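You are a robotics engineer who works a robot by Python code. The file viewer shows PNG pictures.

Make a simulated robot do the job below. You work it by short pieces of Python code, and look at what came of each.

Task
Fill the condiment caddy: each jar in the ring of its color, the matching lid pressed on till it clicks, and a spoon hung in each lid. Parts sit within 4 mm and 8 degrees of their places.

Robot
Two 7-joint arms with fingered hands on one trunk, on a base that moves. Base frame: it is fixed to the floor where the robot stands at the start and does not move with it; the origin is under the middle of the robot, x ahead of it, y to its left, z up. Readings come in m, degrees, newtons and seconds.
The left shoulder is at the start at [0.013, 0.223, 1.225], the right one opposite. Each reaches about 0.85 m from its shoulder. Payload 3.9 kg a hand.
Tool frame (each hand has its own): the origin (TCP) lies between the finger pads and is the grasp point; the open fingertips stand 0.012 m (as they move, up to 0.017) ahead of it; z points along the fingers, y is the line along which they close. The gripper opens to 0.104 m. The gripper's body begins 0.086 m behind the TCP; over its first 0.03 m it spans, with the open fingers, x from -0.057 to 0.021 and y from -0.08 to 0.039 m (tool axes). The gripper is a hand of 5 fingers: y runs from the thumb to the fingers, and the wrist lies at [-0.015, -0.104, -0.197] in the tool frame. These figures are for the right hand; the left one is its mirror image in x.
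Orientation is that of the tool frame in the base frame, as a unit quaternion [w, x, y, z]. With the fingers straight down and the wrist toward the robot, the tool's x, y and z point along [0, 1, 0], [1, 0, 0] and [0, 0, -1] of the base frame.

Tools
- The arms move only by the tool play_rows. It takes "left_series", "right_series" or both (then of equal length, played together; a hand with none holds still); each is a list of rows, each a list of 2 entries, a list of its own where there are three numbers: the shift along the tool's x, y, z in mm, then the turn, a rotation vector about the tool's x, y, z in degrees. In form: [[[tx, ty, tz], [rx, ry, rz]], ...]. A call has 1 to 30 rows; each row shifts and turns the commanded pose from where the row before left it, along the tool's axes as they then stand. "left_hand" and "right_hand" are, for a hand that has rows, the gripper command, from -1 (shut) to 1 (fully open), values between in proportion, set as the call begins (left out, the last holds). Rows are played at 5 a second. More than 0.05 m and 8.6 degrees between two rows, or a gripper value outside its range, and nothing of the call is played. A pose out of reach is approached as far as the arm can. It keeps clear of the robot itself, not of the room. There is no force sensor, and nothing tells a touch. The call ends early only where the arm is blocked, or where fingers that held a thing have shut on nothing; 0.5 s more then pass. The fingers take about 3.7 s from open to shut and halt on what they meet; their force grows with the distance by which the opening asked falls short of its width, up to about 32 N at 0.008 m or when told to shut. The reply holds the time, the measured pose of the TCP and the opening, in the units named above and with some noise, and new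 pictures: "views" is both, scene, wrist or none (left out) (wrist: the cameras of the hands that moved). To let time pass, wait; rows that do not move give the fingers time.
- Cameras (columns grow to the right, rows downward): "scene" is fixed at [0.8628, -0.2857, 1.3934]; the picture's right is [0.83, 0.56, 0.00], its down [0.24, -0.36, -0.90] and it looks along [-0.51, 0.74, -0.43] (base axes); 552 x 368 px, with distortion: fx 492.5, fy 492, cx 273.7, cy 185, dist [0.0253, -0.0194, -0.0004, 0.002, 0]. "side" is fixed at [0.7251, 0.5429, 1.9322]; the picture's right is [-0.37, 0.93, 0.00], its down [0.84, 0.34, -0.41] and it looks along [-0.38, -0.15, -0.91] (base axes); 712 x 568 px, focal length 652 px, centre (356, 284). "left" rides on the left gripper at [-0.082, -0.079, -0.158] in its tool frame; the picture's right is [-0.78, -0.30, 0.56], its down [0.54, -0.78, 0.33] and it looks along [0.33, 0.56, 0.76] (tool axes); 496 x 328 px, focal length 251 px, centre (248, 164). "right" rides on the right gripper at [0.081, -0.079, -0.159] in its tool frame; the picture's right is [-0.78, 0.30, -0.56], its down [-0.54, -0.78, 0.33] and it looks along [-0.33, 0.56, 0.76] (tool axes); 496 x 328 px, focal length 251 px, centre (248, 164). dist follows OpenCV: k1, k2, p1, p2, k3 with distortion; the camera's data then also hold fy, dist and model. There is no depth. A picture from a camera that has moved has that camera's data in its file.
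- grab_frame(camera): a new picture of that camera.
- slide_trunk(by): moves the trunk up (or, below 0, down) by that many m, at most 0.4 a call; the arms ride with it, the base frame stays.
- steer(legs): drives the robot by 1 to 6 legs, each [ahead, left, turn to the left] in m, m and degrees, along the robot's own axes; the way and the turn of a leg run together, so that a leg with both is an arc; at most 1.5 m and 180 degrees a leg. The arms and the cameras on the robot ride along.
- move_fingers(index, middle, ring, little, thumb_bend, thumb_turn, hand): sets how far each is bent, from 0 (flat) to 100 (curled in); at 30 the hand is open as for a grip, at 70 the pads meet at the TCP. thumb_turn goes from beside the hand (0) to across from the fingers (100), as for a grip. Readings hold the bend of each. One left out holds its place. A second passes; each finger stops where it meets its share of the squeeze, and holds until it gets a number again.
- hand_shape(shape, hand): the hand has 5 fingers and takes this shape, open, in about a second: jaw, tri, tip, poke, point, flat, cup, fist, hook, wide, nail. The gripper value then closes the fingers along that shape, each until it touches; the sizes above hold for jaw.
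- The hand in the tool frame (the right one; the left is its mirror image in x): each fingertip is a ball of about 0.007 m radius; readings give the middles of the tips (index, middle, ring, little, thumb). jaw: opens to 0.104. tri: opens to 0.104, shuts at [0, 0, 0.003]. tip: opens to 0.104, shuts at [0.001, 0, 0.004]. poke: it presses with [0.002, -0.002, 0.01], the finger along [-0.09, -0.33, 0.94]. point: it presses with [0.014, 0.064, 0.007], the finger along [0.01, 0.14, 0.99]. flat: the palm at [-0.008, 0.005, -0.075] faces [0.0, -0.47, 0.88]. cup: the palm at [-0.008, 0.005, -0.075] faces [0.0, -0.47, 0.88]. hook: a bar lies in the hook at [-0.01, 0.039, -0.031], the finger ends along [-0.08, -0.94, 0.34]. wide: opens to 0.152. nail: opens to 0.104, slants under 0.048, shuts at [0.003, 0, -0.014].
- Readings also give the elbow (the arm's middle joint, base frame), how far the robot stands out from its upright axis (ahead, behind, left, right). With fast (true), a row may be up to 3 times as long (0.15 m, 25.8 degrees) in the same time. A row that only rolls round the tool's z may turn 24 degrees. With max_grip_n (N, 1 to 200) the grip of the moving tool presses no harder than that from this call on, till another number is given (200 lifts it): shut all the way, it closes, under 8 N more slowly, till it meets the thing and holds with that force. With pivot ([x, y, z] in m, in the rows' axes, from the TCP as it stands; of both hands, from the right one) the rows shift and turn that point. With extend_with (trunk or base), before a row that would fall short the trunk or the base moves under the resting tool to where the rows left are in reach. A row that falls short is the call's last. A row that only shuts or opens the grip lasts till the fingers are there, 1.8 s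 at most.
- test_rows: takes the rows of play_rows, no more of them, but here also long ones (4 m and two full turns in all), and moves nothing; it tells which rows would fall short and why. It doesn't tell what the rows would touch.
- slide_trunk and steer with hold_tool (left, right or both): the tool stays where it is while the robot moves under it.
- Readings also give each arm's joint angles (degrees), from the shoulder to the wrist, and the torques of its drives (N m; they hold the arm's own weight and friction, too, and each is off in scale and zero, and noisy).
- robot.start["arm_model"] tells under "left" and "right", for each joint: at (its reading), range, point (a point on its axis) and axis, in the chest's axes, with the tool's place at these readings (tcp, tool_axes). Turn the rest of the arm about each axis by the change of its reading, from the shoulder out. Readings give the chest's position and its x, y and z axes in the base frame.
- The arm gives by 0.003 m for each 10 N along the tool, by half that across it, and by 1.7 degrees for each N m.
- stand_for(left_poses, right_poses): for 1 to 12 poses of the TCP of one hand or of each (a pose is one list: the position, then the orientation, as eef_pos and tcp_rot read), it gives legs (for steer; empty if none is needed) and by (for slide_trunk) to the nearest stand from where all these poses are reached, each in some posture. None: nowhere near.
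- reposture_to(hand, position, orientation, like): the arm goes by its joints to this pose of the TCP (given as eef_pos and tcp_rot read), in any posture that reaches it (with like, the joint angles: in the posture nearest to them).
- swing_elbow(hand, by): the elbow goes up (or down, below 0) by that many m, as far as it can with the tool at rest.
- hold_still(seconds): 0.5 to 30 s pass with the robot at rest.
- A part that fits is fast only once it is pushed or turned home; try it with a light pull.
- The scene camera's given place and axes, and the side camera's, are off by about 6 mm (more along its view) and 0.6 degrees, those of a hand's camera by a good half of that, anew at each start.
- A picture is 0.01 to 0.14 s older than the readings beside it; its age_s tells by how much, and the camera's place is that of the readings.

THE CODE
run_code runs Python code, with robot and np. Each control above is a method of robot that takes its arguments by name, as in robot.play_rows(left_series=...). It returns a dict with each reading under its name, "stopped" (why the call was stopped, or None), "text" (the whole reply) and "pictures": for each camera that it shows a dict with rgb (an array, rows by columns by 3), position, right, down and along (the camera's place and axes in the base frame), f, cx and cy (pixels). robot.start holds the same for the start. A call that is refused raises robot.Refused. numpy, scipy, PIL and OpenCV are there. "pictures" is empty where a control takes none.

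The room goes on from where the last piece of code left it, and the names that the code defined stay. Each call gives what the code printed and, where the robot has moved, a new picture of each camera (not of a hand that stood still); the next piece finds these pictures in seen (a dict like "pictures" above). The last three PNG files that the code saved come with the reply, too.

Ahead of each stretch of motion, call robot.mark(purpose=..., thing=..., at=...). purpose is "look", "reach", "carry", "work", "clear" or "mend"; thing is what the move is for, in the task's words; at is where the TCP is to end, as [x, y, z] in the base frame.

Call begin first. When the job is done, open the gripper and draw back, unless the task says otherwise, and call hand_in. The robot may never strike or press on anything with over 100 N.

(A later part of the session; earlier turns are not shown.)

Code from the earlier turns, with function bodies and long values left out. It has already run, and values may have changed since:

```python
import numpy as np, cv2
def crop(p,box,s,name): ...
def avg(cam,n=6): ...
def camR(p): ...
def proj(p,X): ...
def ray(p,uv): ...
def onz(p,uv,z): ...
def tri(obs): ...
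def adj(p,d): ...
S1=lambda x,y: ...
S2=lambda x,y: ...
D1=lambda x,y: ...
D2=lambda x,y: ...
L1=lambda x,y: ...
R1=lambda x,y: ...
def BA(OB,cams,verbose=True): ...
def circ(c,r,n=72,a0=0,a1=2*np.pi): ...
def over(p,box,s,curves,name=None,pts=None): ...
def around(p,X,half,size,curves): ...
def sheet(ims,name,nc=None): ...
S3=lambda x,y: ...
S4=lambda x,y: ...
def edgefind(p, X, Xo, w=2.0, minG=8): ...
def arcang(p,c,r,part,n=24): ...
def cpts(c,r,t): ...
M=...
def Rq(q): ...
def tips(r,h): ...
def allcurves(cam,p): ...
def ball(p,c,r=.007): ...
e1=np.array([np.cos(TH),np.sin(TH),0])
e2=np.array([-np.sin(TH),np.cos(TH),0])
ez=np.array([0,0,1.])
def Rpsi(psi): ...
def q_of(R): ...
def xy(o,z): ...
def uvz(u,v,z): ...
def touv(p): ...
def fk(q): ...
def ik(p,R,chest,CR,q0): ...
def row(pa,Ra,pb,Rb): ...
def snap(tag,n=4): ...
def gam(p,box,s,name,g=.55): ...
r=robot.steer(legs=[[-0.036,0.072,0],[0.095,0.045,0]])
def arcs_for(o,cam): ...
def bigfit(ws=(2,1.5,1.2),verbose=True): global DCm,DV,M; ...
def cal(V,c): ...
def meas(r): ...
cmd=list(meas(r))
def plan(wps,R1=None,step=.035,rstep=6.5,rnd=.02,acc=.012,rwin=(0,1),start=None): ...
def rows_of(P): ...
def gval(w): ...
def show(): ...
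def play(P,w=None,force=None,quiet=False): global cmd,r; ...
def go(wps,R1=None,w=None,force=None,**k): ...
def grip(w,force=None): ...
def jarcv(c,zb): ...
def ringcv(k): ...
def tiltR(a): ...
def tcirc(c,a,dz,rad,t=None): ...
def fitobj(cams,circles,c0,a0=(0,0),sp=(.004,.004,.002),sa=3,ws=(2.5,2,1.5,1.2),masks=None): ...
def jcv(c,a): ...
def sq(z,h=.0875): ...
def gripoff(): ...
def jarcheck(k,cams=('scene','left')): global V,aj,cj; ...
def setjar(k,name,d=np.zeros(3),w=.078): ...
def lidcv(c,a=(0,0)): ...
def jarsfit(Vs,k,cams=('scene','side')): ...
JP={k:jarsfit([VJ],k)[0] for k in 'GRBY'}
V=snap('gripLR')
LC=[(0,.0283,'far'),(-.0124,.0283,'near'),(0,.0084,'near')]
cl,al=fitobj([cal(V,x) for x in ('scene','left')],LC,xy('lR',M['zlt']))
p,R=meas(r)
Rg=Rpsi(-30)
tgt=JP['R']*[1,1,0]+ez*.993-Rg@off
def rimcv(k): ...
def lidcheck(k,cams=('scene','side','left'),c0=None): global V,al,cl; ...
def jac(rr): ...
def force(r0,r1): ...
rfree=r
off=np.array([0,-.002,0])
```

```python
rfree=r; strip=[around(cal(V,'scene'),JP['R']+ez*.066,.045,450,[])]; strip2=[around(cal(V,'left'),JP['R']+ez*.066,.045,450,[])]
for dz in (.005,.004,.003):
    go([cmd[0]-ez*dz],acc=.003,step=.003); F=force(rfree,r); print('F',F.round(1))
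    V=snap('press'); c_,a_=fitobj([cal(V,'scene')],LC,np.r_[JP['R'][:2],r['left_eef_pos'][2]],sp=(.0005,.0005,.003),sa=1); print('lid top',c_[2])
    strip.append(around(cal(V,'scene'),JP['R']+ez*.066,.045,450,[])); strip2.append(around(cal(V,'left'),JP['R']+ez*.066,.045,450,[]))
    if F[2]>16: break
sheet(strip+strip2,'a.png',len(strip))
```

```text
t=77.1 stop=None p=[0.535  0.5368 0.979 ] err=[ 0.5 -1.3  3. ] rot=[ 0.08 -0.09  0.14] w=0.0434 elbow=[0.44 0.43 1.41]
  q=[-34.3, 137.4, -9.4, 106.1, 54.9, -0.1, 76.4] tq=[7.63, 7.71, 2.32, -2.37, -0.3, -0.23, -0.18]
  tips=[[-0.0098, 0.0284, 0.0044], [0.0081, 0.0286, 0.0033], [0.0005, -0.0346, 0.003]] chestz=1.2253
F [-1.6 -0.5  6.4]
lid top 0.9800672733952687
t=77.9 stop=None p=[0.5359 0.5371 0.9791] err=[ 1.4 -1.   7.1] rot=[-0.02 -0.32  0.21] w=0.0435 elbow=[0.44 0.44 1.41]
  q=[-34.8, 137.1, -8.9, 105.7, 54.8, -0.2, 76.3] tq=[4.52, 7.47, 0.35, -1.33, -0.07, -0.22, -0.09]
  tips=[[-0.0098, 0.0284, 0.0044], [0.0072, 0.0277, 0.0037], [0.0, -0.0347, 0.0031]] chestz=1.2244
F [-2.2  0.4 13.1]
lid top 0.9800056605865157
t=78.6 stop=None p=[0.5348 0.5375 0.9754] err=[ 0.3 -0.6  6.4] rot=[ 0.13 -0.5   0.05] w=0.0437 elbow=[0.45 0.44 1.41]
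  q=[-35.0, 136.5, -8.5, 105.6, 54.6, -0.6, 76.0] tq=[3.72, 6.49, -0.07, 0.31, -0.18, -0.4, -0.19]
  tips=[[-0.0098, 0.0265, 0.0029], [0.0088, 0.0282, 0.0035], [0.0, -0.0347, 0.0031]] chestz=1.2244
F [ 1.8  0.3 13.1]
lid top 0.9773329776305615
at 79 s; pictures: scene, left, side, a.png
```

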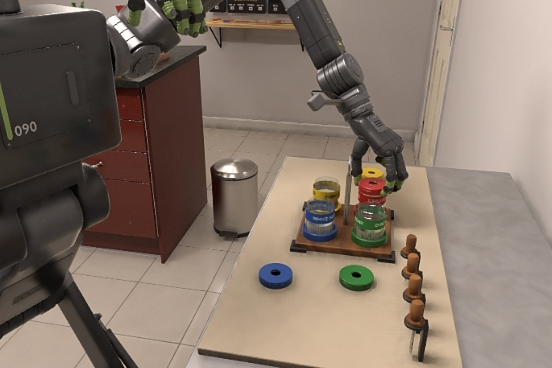

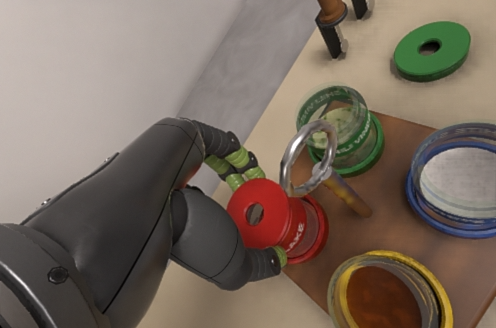

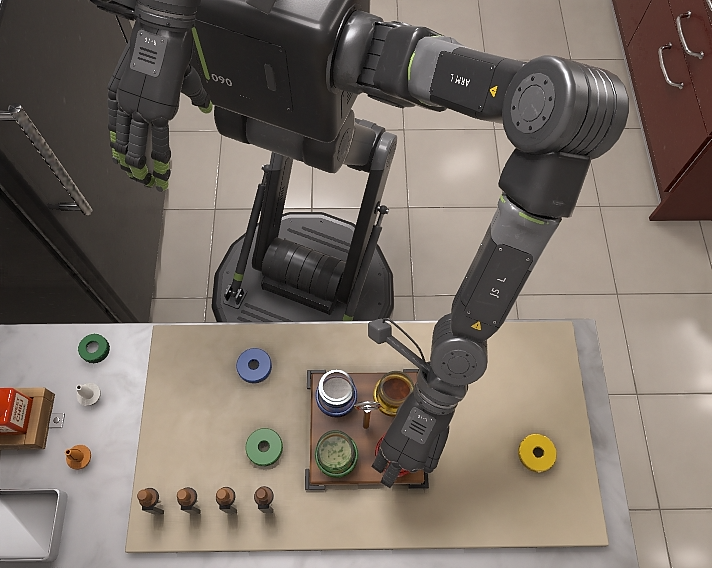

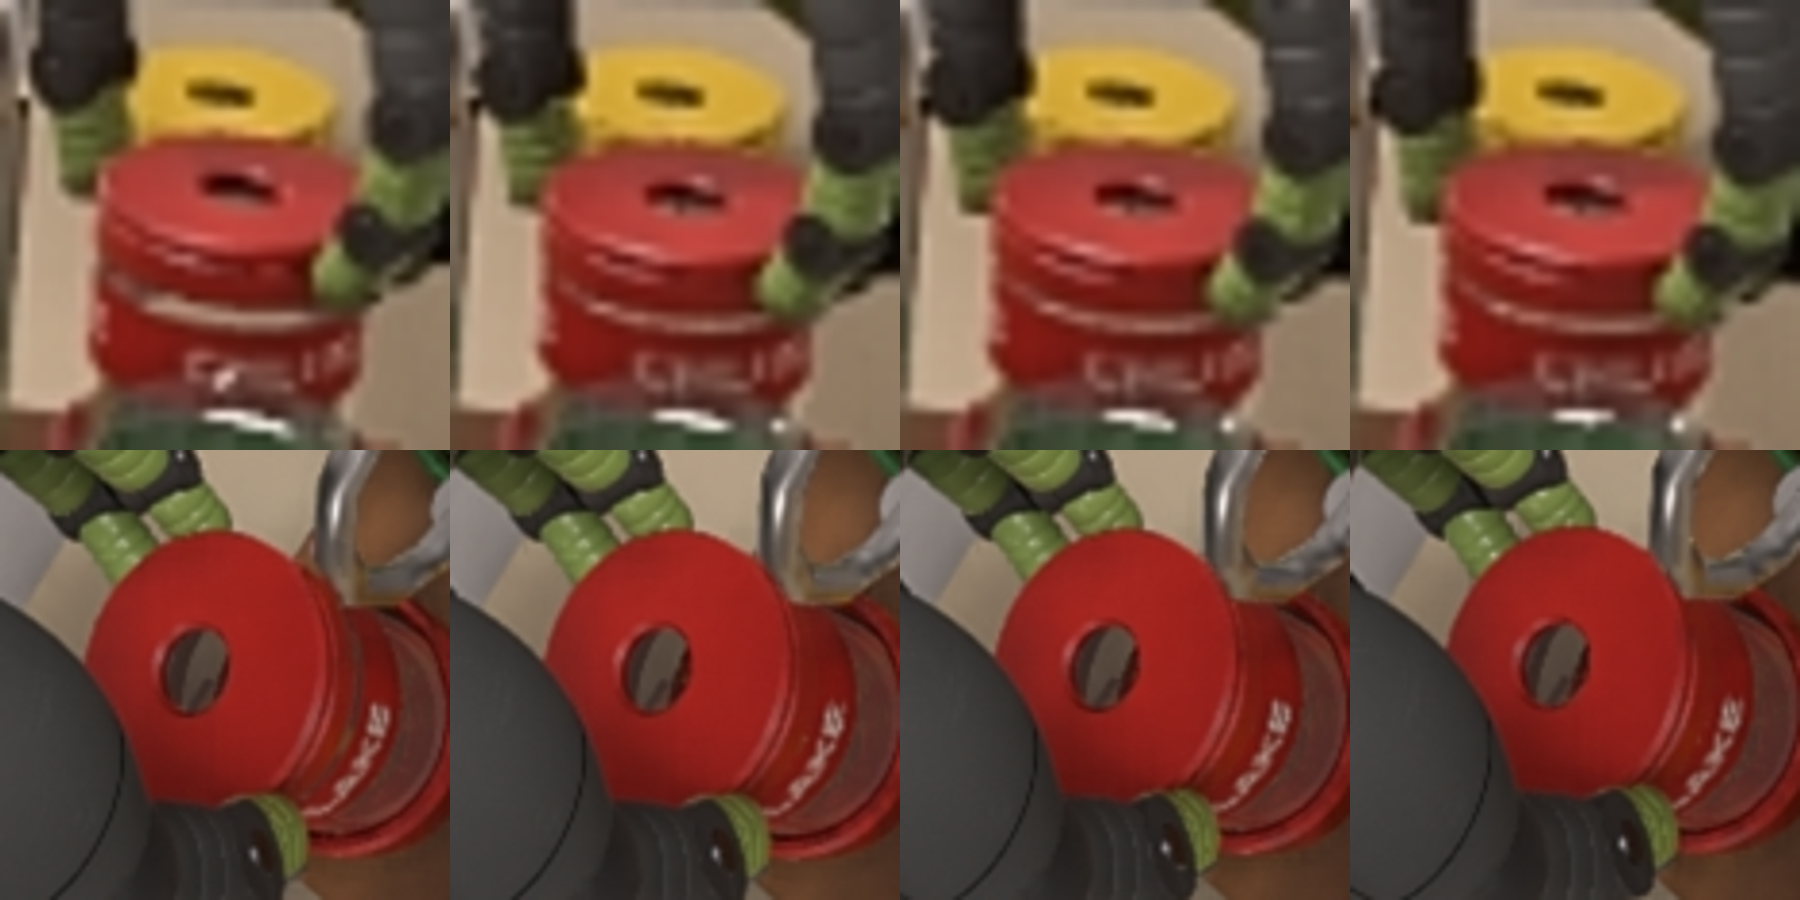

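```python
strip=strip[-1:]; strip2=strip2[-1:]
def addstrip(k):
    global V
    V=snap('press'+k); strip.append(around(cal(V,'scene'),JP[k]+ez*.066,.045,450,[])); strip2.append(around(cal(V,'left'),JP[k]+ez*.066,.045,450,[]))
play([(cmd[0]-ez*d,cmd[1]) for d in (0,.0005,.0015,.003,.004)],w=0,force=200); F=force(rfree,r); print('F',F.round(1)); addstrip('R')
sheet(strip+strip2,'a.png',len(strip))
```

```text
t=79.9 stop=None p=[0.5343 0.5361 0.975 ] err=[-0.2 -2.  10. ] rot=[ 0.04 -0.73  0.14] w=0.0412 elbow=[0.44 0.44 1.4 ]
  q=[-35.2, 135.7, -7.9, 105.6, 54.2, -1.2, 75.7] tq=[1.07, 5.79, -0.54, 0.33, -0.26, -0.78, -0.27]
  tips=[[-0.0081, 0.027, 0.0041], [0.0092, 0.0279, 0.0011], [-0.0013, -0.0348, 0.0039]] chestz=1.2253
F [-3.3 -0.1 21.8]
at 80 s; pictures: scene, side, a.png
```

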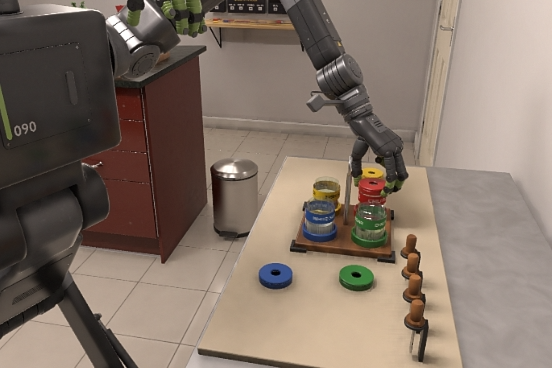

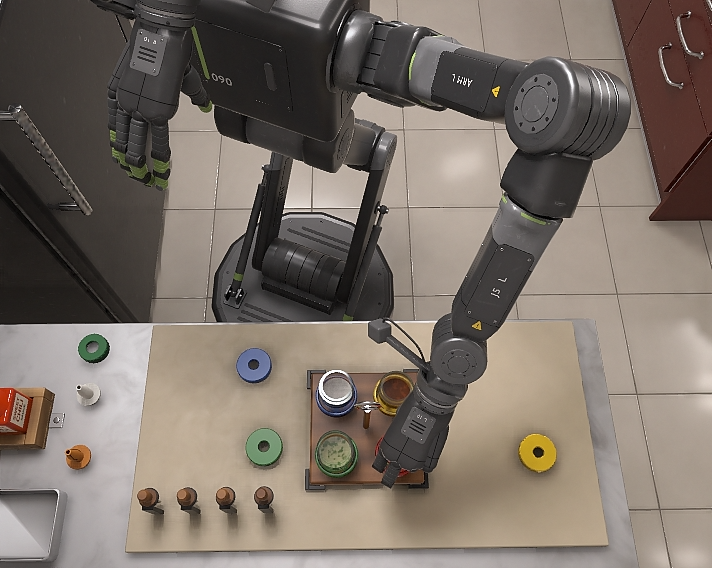

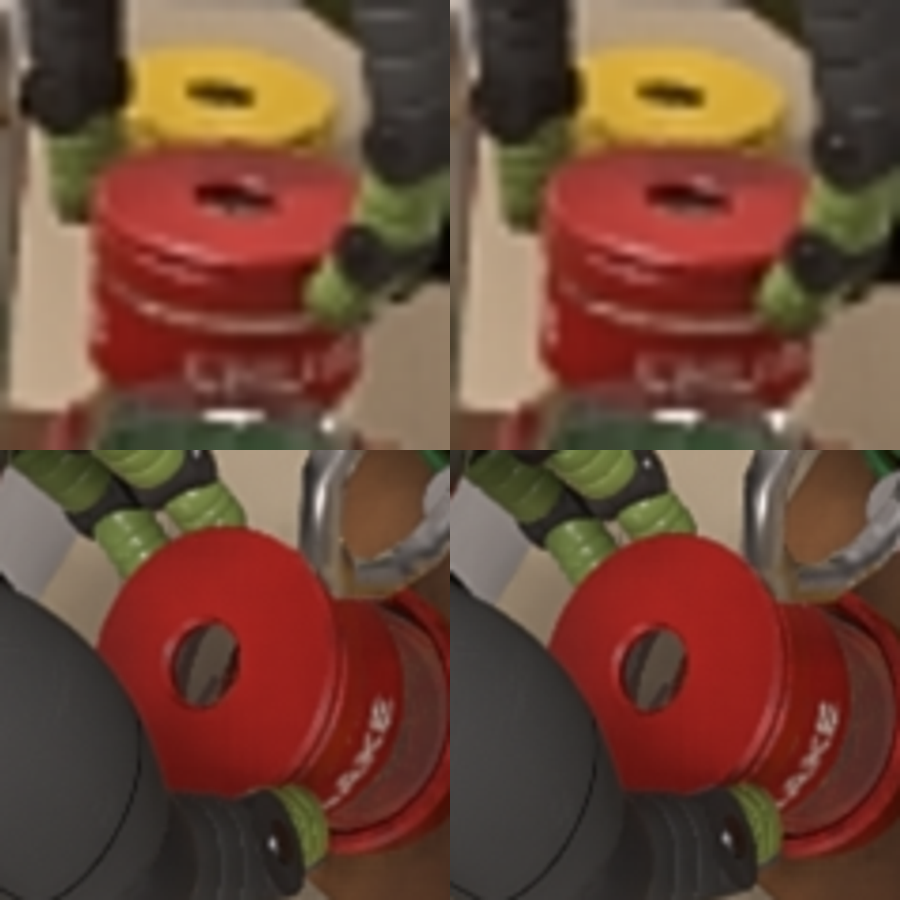

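```python
go([cmd[0]*[1,1,0]+ez*.9805],acc=.004,step=.005); F=force(rfree,r); print('F',F.round(1)); addstrip('R')
sheet(strip[1:]+strip2[1:],'a.png',2)
```

```text
t=81.0 stop=None p=[0.535  0.5395 0.9784] err=[ 0.5  1.4 -2.1] rot=[-0.09 -0.08  0.14] w=0.0401 elbow=[0.44 0.43 1.41]
  q=[-34.1, 137.8, -10.0, 105.9, 55.2, 0.6, 76.4] tq=[10.28, 9.09, 2.76, -2.67, -0.02, 0.09, -0.04]
  tips=[[-0.0078, 0.0277, 0.0037], [0.0099, 0.029, 0.0028], [-0.0023, -0.0342, 0.0029]] chestz=1.2252
F [ 2.5 -0.1 -2.1]
at 81 s; pictures: scene, right, left, side, a.png
```

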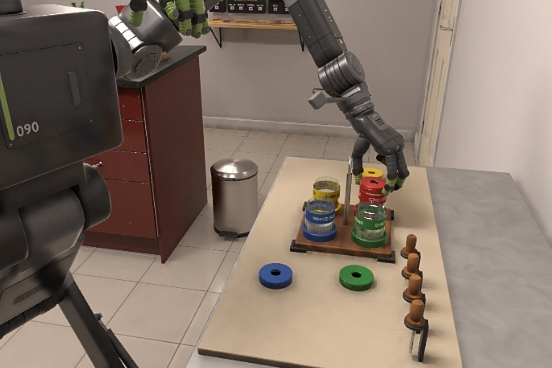

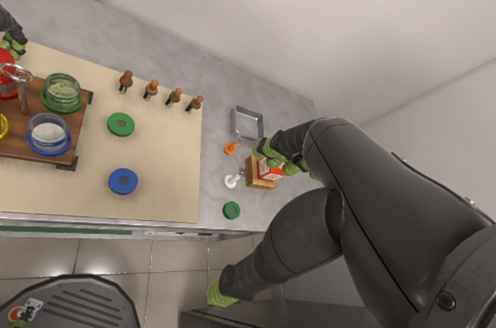

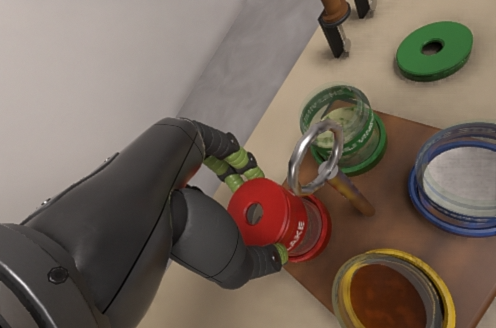

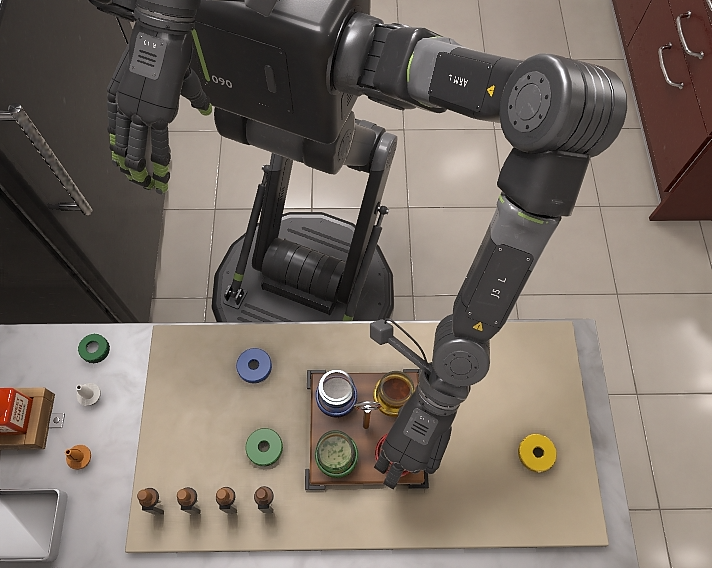

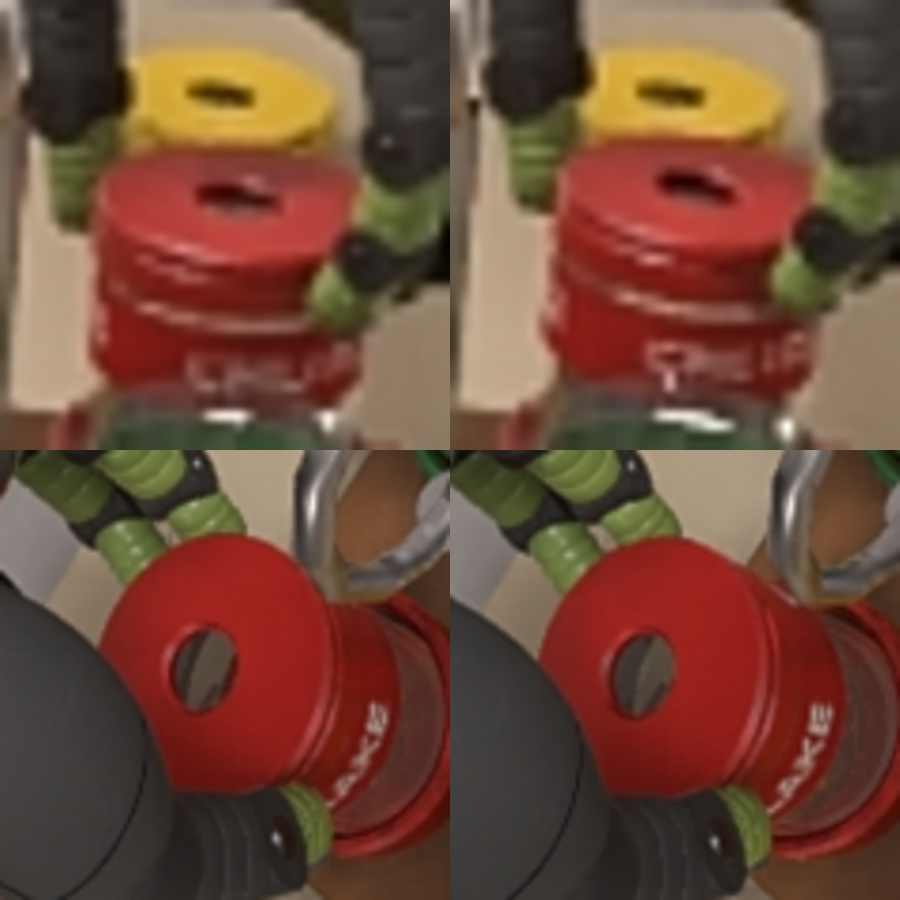

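```python
go([cmd[0]+ez*.0035],acc=.004,step=.005); F=force(rfree,r); print('F',F.round(1)); addstrip('R')
sheet(strip[1:]+strip2[1:],'a.png',3)
```

```text
t=82.7 stop=None p=[0.5358 0.539  0.9821] err=[ 1.3  0.9 -1.9] rot=[-0.09 -0.08  0.37] w=0.0402 elbow=[0.44 0.43 1.42]
  q=[-33.6, 138.6, -10.4, 106.2, 55.5, 0.9, 76.7] tq=[10.9, 8.23, 2.84, -2.54, -0.21, -0.01, -0.07]
  tips=[[-0.0096, 0.0289, 0.0043], [0.0091, 0.0287, 0.0032], [-0.001, -0.0344, 0.0027]] chestz=1.2253
F [ 4.1 -0.7 -3.7]
at 83 s; pictures: scene, left, side, a.png
```

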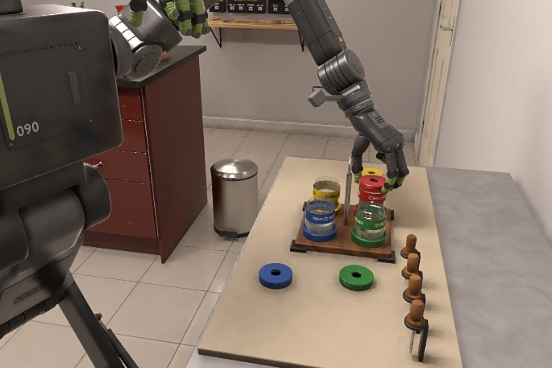

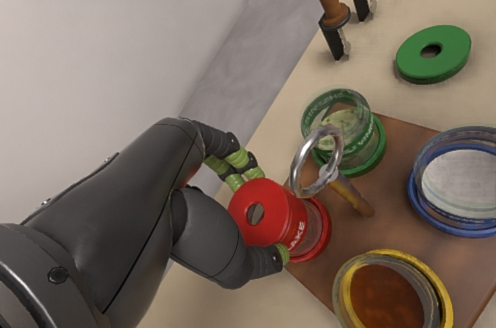

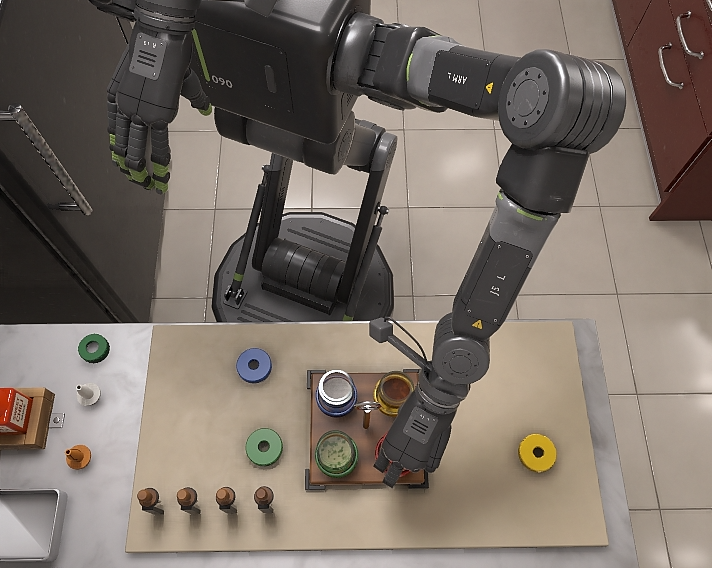

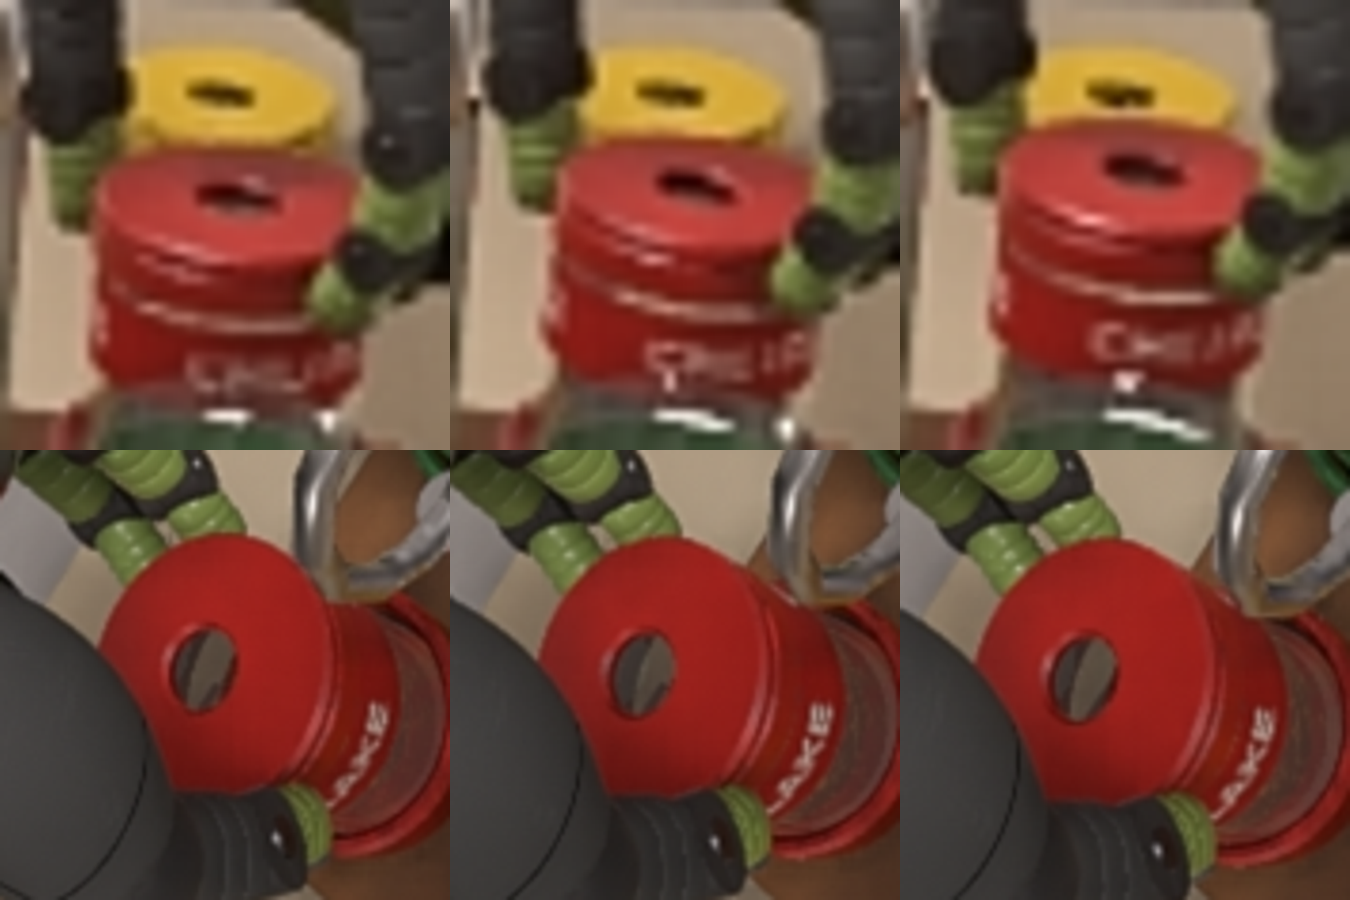

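```python
go([(cmd[0]-.0005*e1-.0012*e2)*[1,1,0]+ez*.9758],acc=.003,step=.004)
robot.mark(purpose='clear',thing='red lid',at=list(cmd[0]+ez*.03))
grip(.078)
robot.mark(purpose='reach',thing='yellow lid',at=list(xy('lY',.904)))
Rg=Rpsi(5); tgt=xy('lY',.904)-Rg@np.array([0,-.003,0])
go([cmd[0]+ez*.036,cmd[0]+ez*.036+.08*e2,tgt+ez*.06,tgt],Rg,rwin=(.2,.8),rnd=.016,acc=.009)
V=snap('atLY')
sheet([around(cal(V,c),xy('lY',.91),.06,600,lidcv(xy('lY',M['zlt']))) for c in ['scene','side','left']]+[around(cal(V,c),xy('rR',.96),.06,600,lidcv(xy('rR',.9785))) for c in ['scene','side']],'a.png',3)
```

```text
t=84.2 stop=None p=[0.5347 0.5365 0.9768] err=[ 0.2 -0.3  1. ] rot=[ 0.07 -0.25  0.14] w=0.0399 elbow=[0.44 0.44 1.41]
  q=[-34.3, 136.9, -9.1, 106.2, 54.9, -0.5, 76.1] tq=[8.5, 7.69, 2.71, -1.61, -0.15, -0.2, -0.12]
  tips=[[-0.0096, 0.0289, 0.0043], [0.0098, 0.0278, 0.002], [-0.0024, -0.0339, 0.0027]] chestz=1.226
t=86.0 stop=None p=[0.5343 0.5377 0.9753] err=[-0.2  0.9 -0.5] rot=[-0.08  0.09  0.3 ] w=0.0776 elbow=[0.44 0.44 1.41]
  q=[-34.6, 137.1, -9.1, 106.1, 55.0, -0.5, 76.1] tq=[10.36, 9.55, 3.6, -2.77, -0.09, 0.27, -0.04]
  tips=[[-0.0094, 0.0461, 0.0041], [0.0084, 0.0464, 0.0032], [-0.0004, -0.0475, 0.0034]] chestz=1.2256
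t=89.2 stop=None p=[0.4476 0.7436 0.9059] err=[0.9 1.1 1.9] rot=[-0.04  0.16  0.26] w=0.0776 elbow=[0.39 0.54 1.33]
  q=[-22.6, 112.9, -26.9, 94.0, 53.2, -12.1, 79.1] tq=[5.31, 13.28, 3.29, -2.1, -0.18, -0.04, 0.03]
  tips=[[-0.0094, 0.0461, 0.0041], [0.0089, 0.0467, 0.0043], [-0.0004, -0.0475, 0.0034]] chestz=1.2256
at 89 s; pictures: scene, left, side, a.png
```

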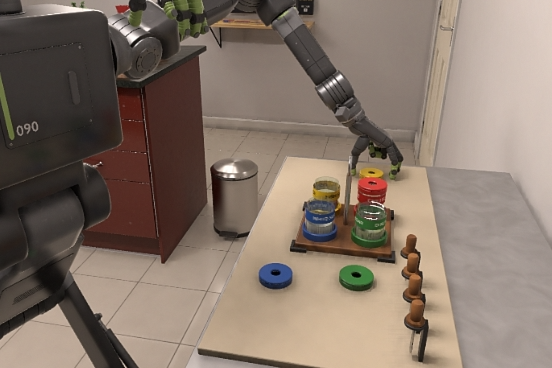

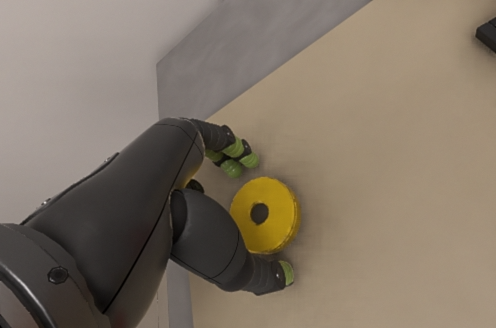

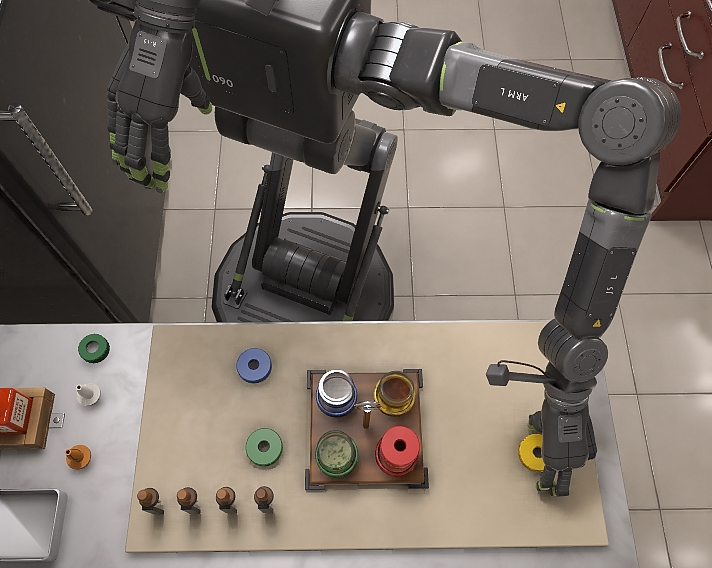

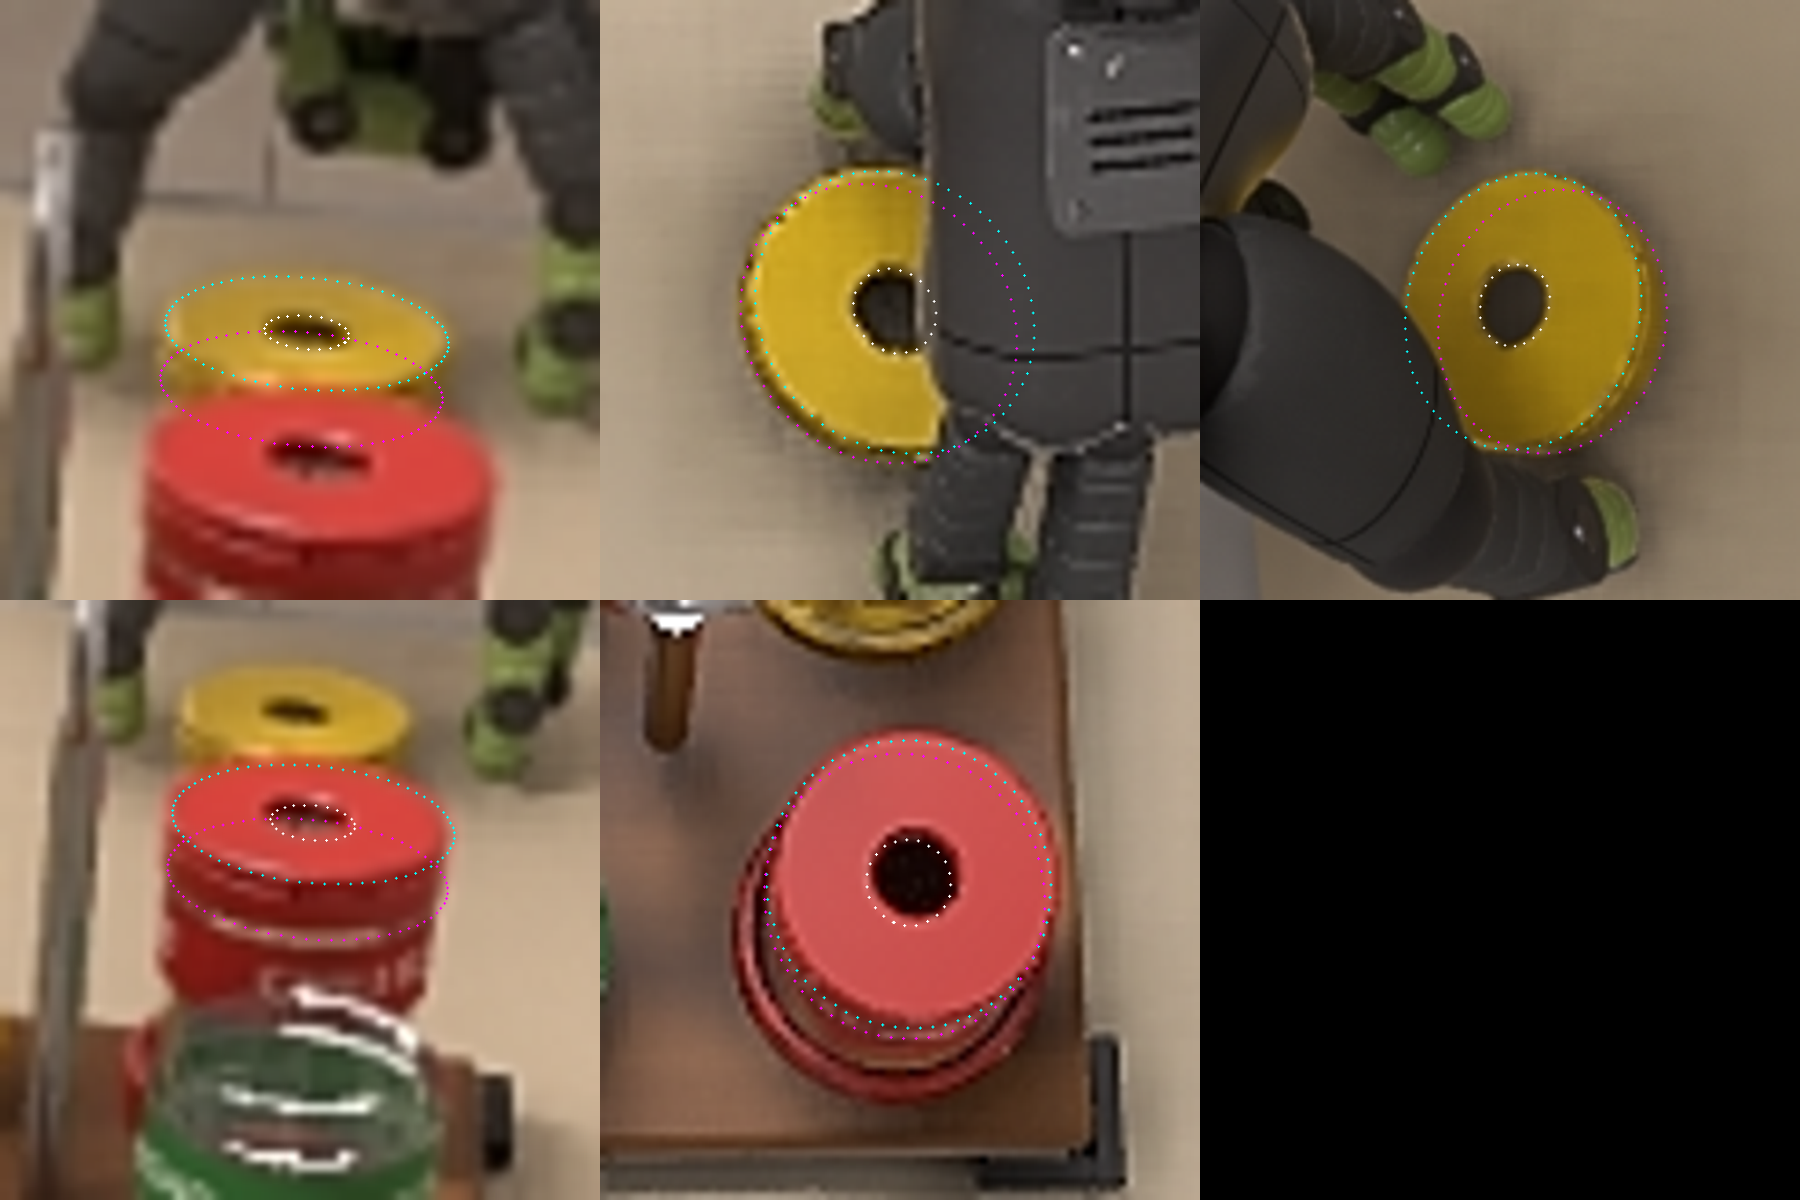

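```python
play([(cmd[0]-ez*.001,cmd[1]),(cmd[0]-ez*.001,cmd[1])]+[(cmd[0]-ez*.001,cmd[1])]*6,w=0,force=24)
assert .04<r['left_grip_width']<.056
off=np.array([0,-.0025,0])
Rg=Rpsi(20); tgt=JP['Y']*[1,1,0]+ez*.991-Rg@off
robot.mark(purpose='carry',thing='yellow lid',at=list(tgt*[1,1,0]+ez*.978))
go([cmd[0]+ez*.06,uvz(.615,.39,1.012),tgt+ez*.022+.008*e2,tgt],Rg,rwin=(.15,.75))
lidcheck('Y')
```

```text
t=91.2 stop=None p=[0.4477 0.7433 0.9059] err=[1.  0.8 2.9] rot=[-0.22 -0.14  0.36] w=0.0455 elbow=[0.39 0.54 1.33]
  q=[-22.1, 112.6, -27.1, 94.1, 52.9, -12.3, 79.2] tq=[4.04, 13.85, 2.81, -0.92, -0.07, 0.07, -0.16]
  tips=[[-0.0094, 0.0315, 0.0039], [0.0089, 0.0304, 0.0041], [-0.0001, -0.0322, 0.0032]] chestz=1.2256
t=94.0 stop=None p=[0.4487 0.5051 0.9911] err=[-1.5  0.2  0.1] rot=[0.09 0.21 0.08] w=0.0438 elbow=[0.42 0.47 1.39]
  q=[-29.3, 129.1, 5.2, 131.8, 54.7, -58.8, 121.8] tq=[7.83, 8.16, 4.56, -1.37, -0.71, -0.4, -0.04]
  tips=[[-0.0092, 0.0316, 0.0038], [0.0093, 0.0297, 0.0048], [-0.0001, -0.0322, 0.0032]] chestz=1.2248
lid-jar uv [ 2.0938 -0.3552 84.0522] top z 0.9902 lean deg uv [ 0.6058 -0.17  ] in hand [-2.2  0.3  0.9]
at 94 s; pictures: scene, left, side, a.png
```

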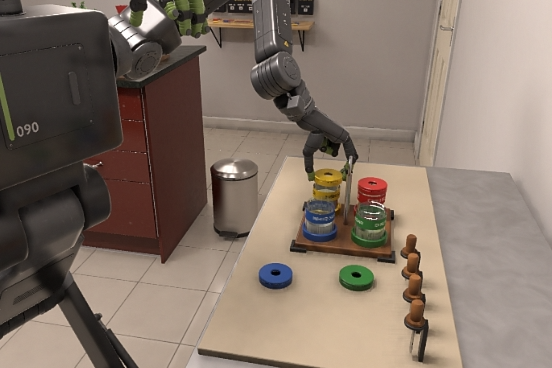

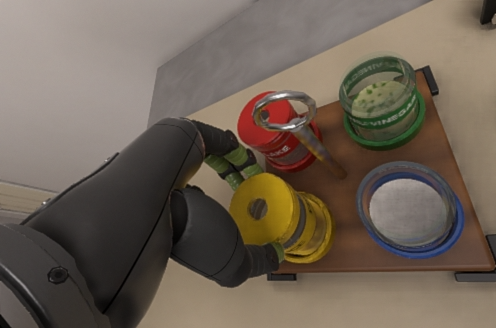

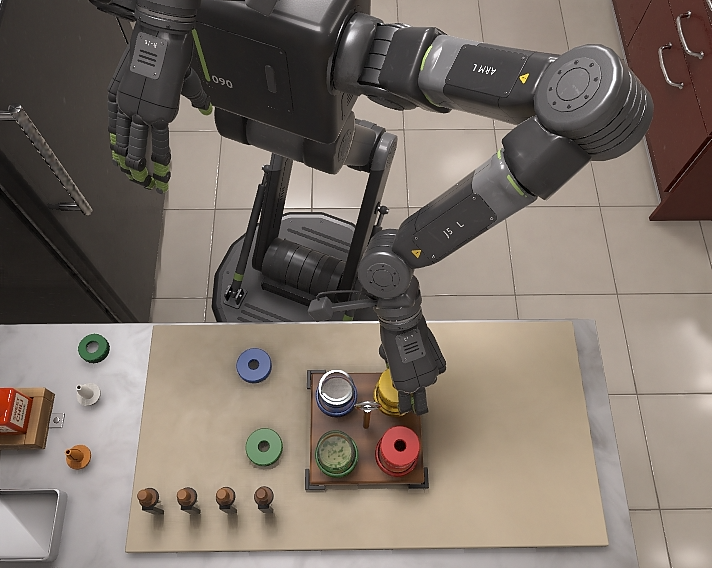

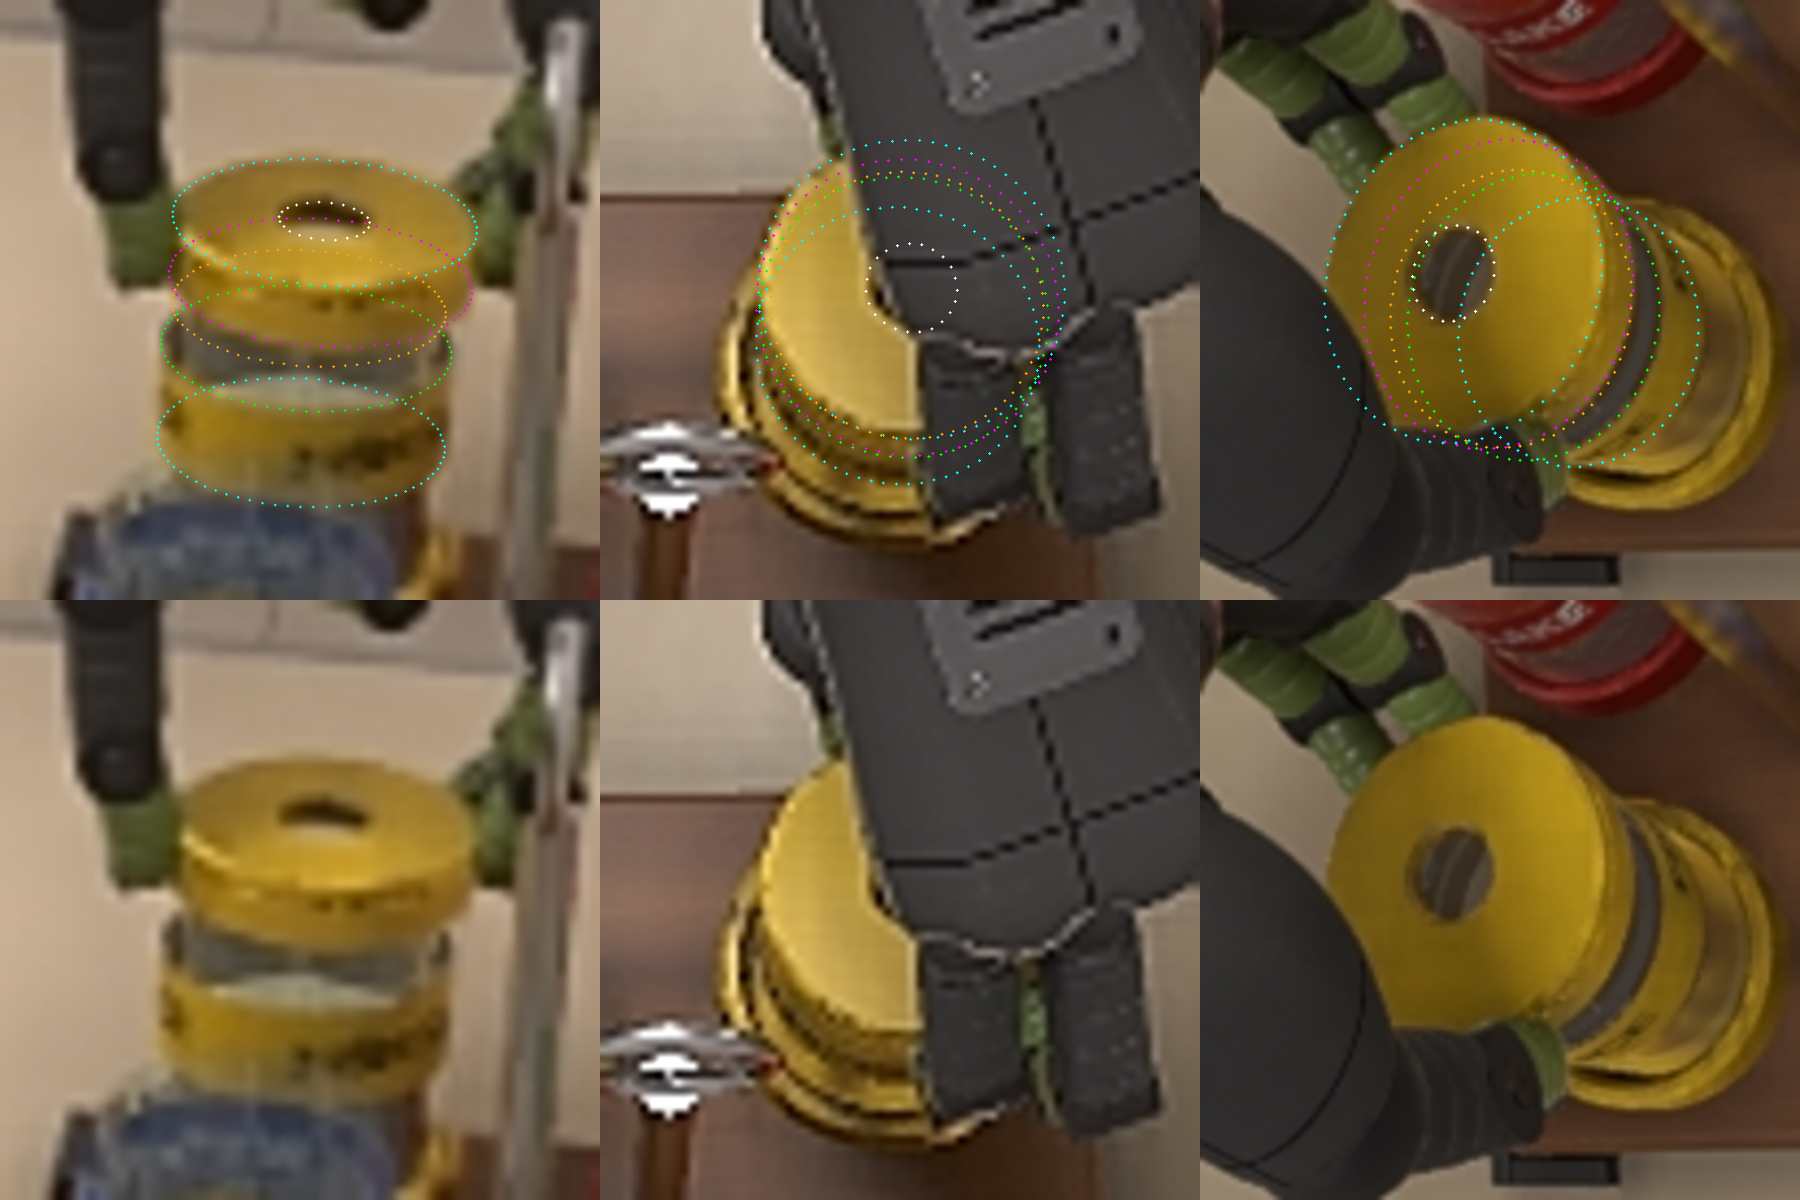

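```python
p,R=meas(r); off=R.T@(cl-p); rfree=r
robot.mark(purpose='work',thing='yellow lid',at=list(cmd[0]*[1,1,0]+ez*.977))
d=(JP['Y']-cl)*[1,1,0]-.0003*e1; c=cmd[0].copy()
play([(c+d*.7-ez*.0007,cmd[1]),(c+d-ez*.002,cmd[1]),(c+d-ez*.004,cmd[1]),(c+d-ez*.007,cmd[1]),(c+d-ez*.0095,cmd[1])]); print('F',force(rfree,r).round(1))
lidcheck('Y')
```

```text
t=96.2 stop=None p=[0.4473 0.5053 0.9821] err=[-0.5  1.   0.6] rot=[0.05 0.11 0.08] w=0.0437 elbow=[0.43 0.47 1.39]
  q=[-31.3, 128.5, 5.6, 131.8, 52.6, -59.1, 123.3] tq=[7.72, 8.8, 4.33, -1.3, -0.55, -0.34, -0.03]
  tips=[[-0.0092, 0.0316, 0.0038], [0.0093, 0.0297, 0.0048], [-0.0001, -0.0322, 0.0032]] chestz=1.2249
F [0.5 0.2 0.1]
lid-jar uv [ 0.9825  0.4732 74.4706] top z 0.9806 lean deg uv [ 0.614  -0.3585] in hand [-2.2  0.4  1.5]
at 96 s; pictures: scene, left, side, a.png
```

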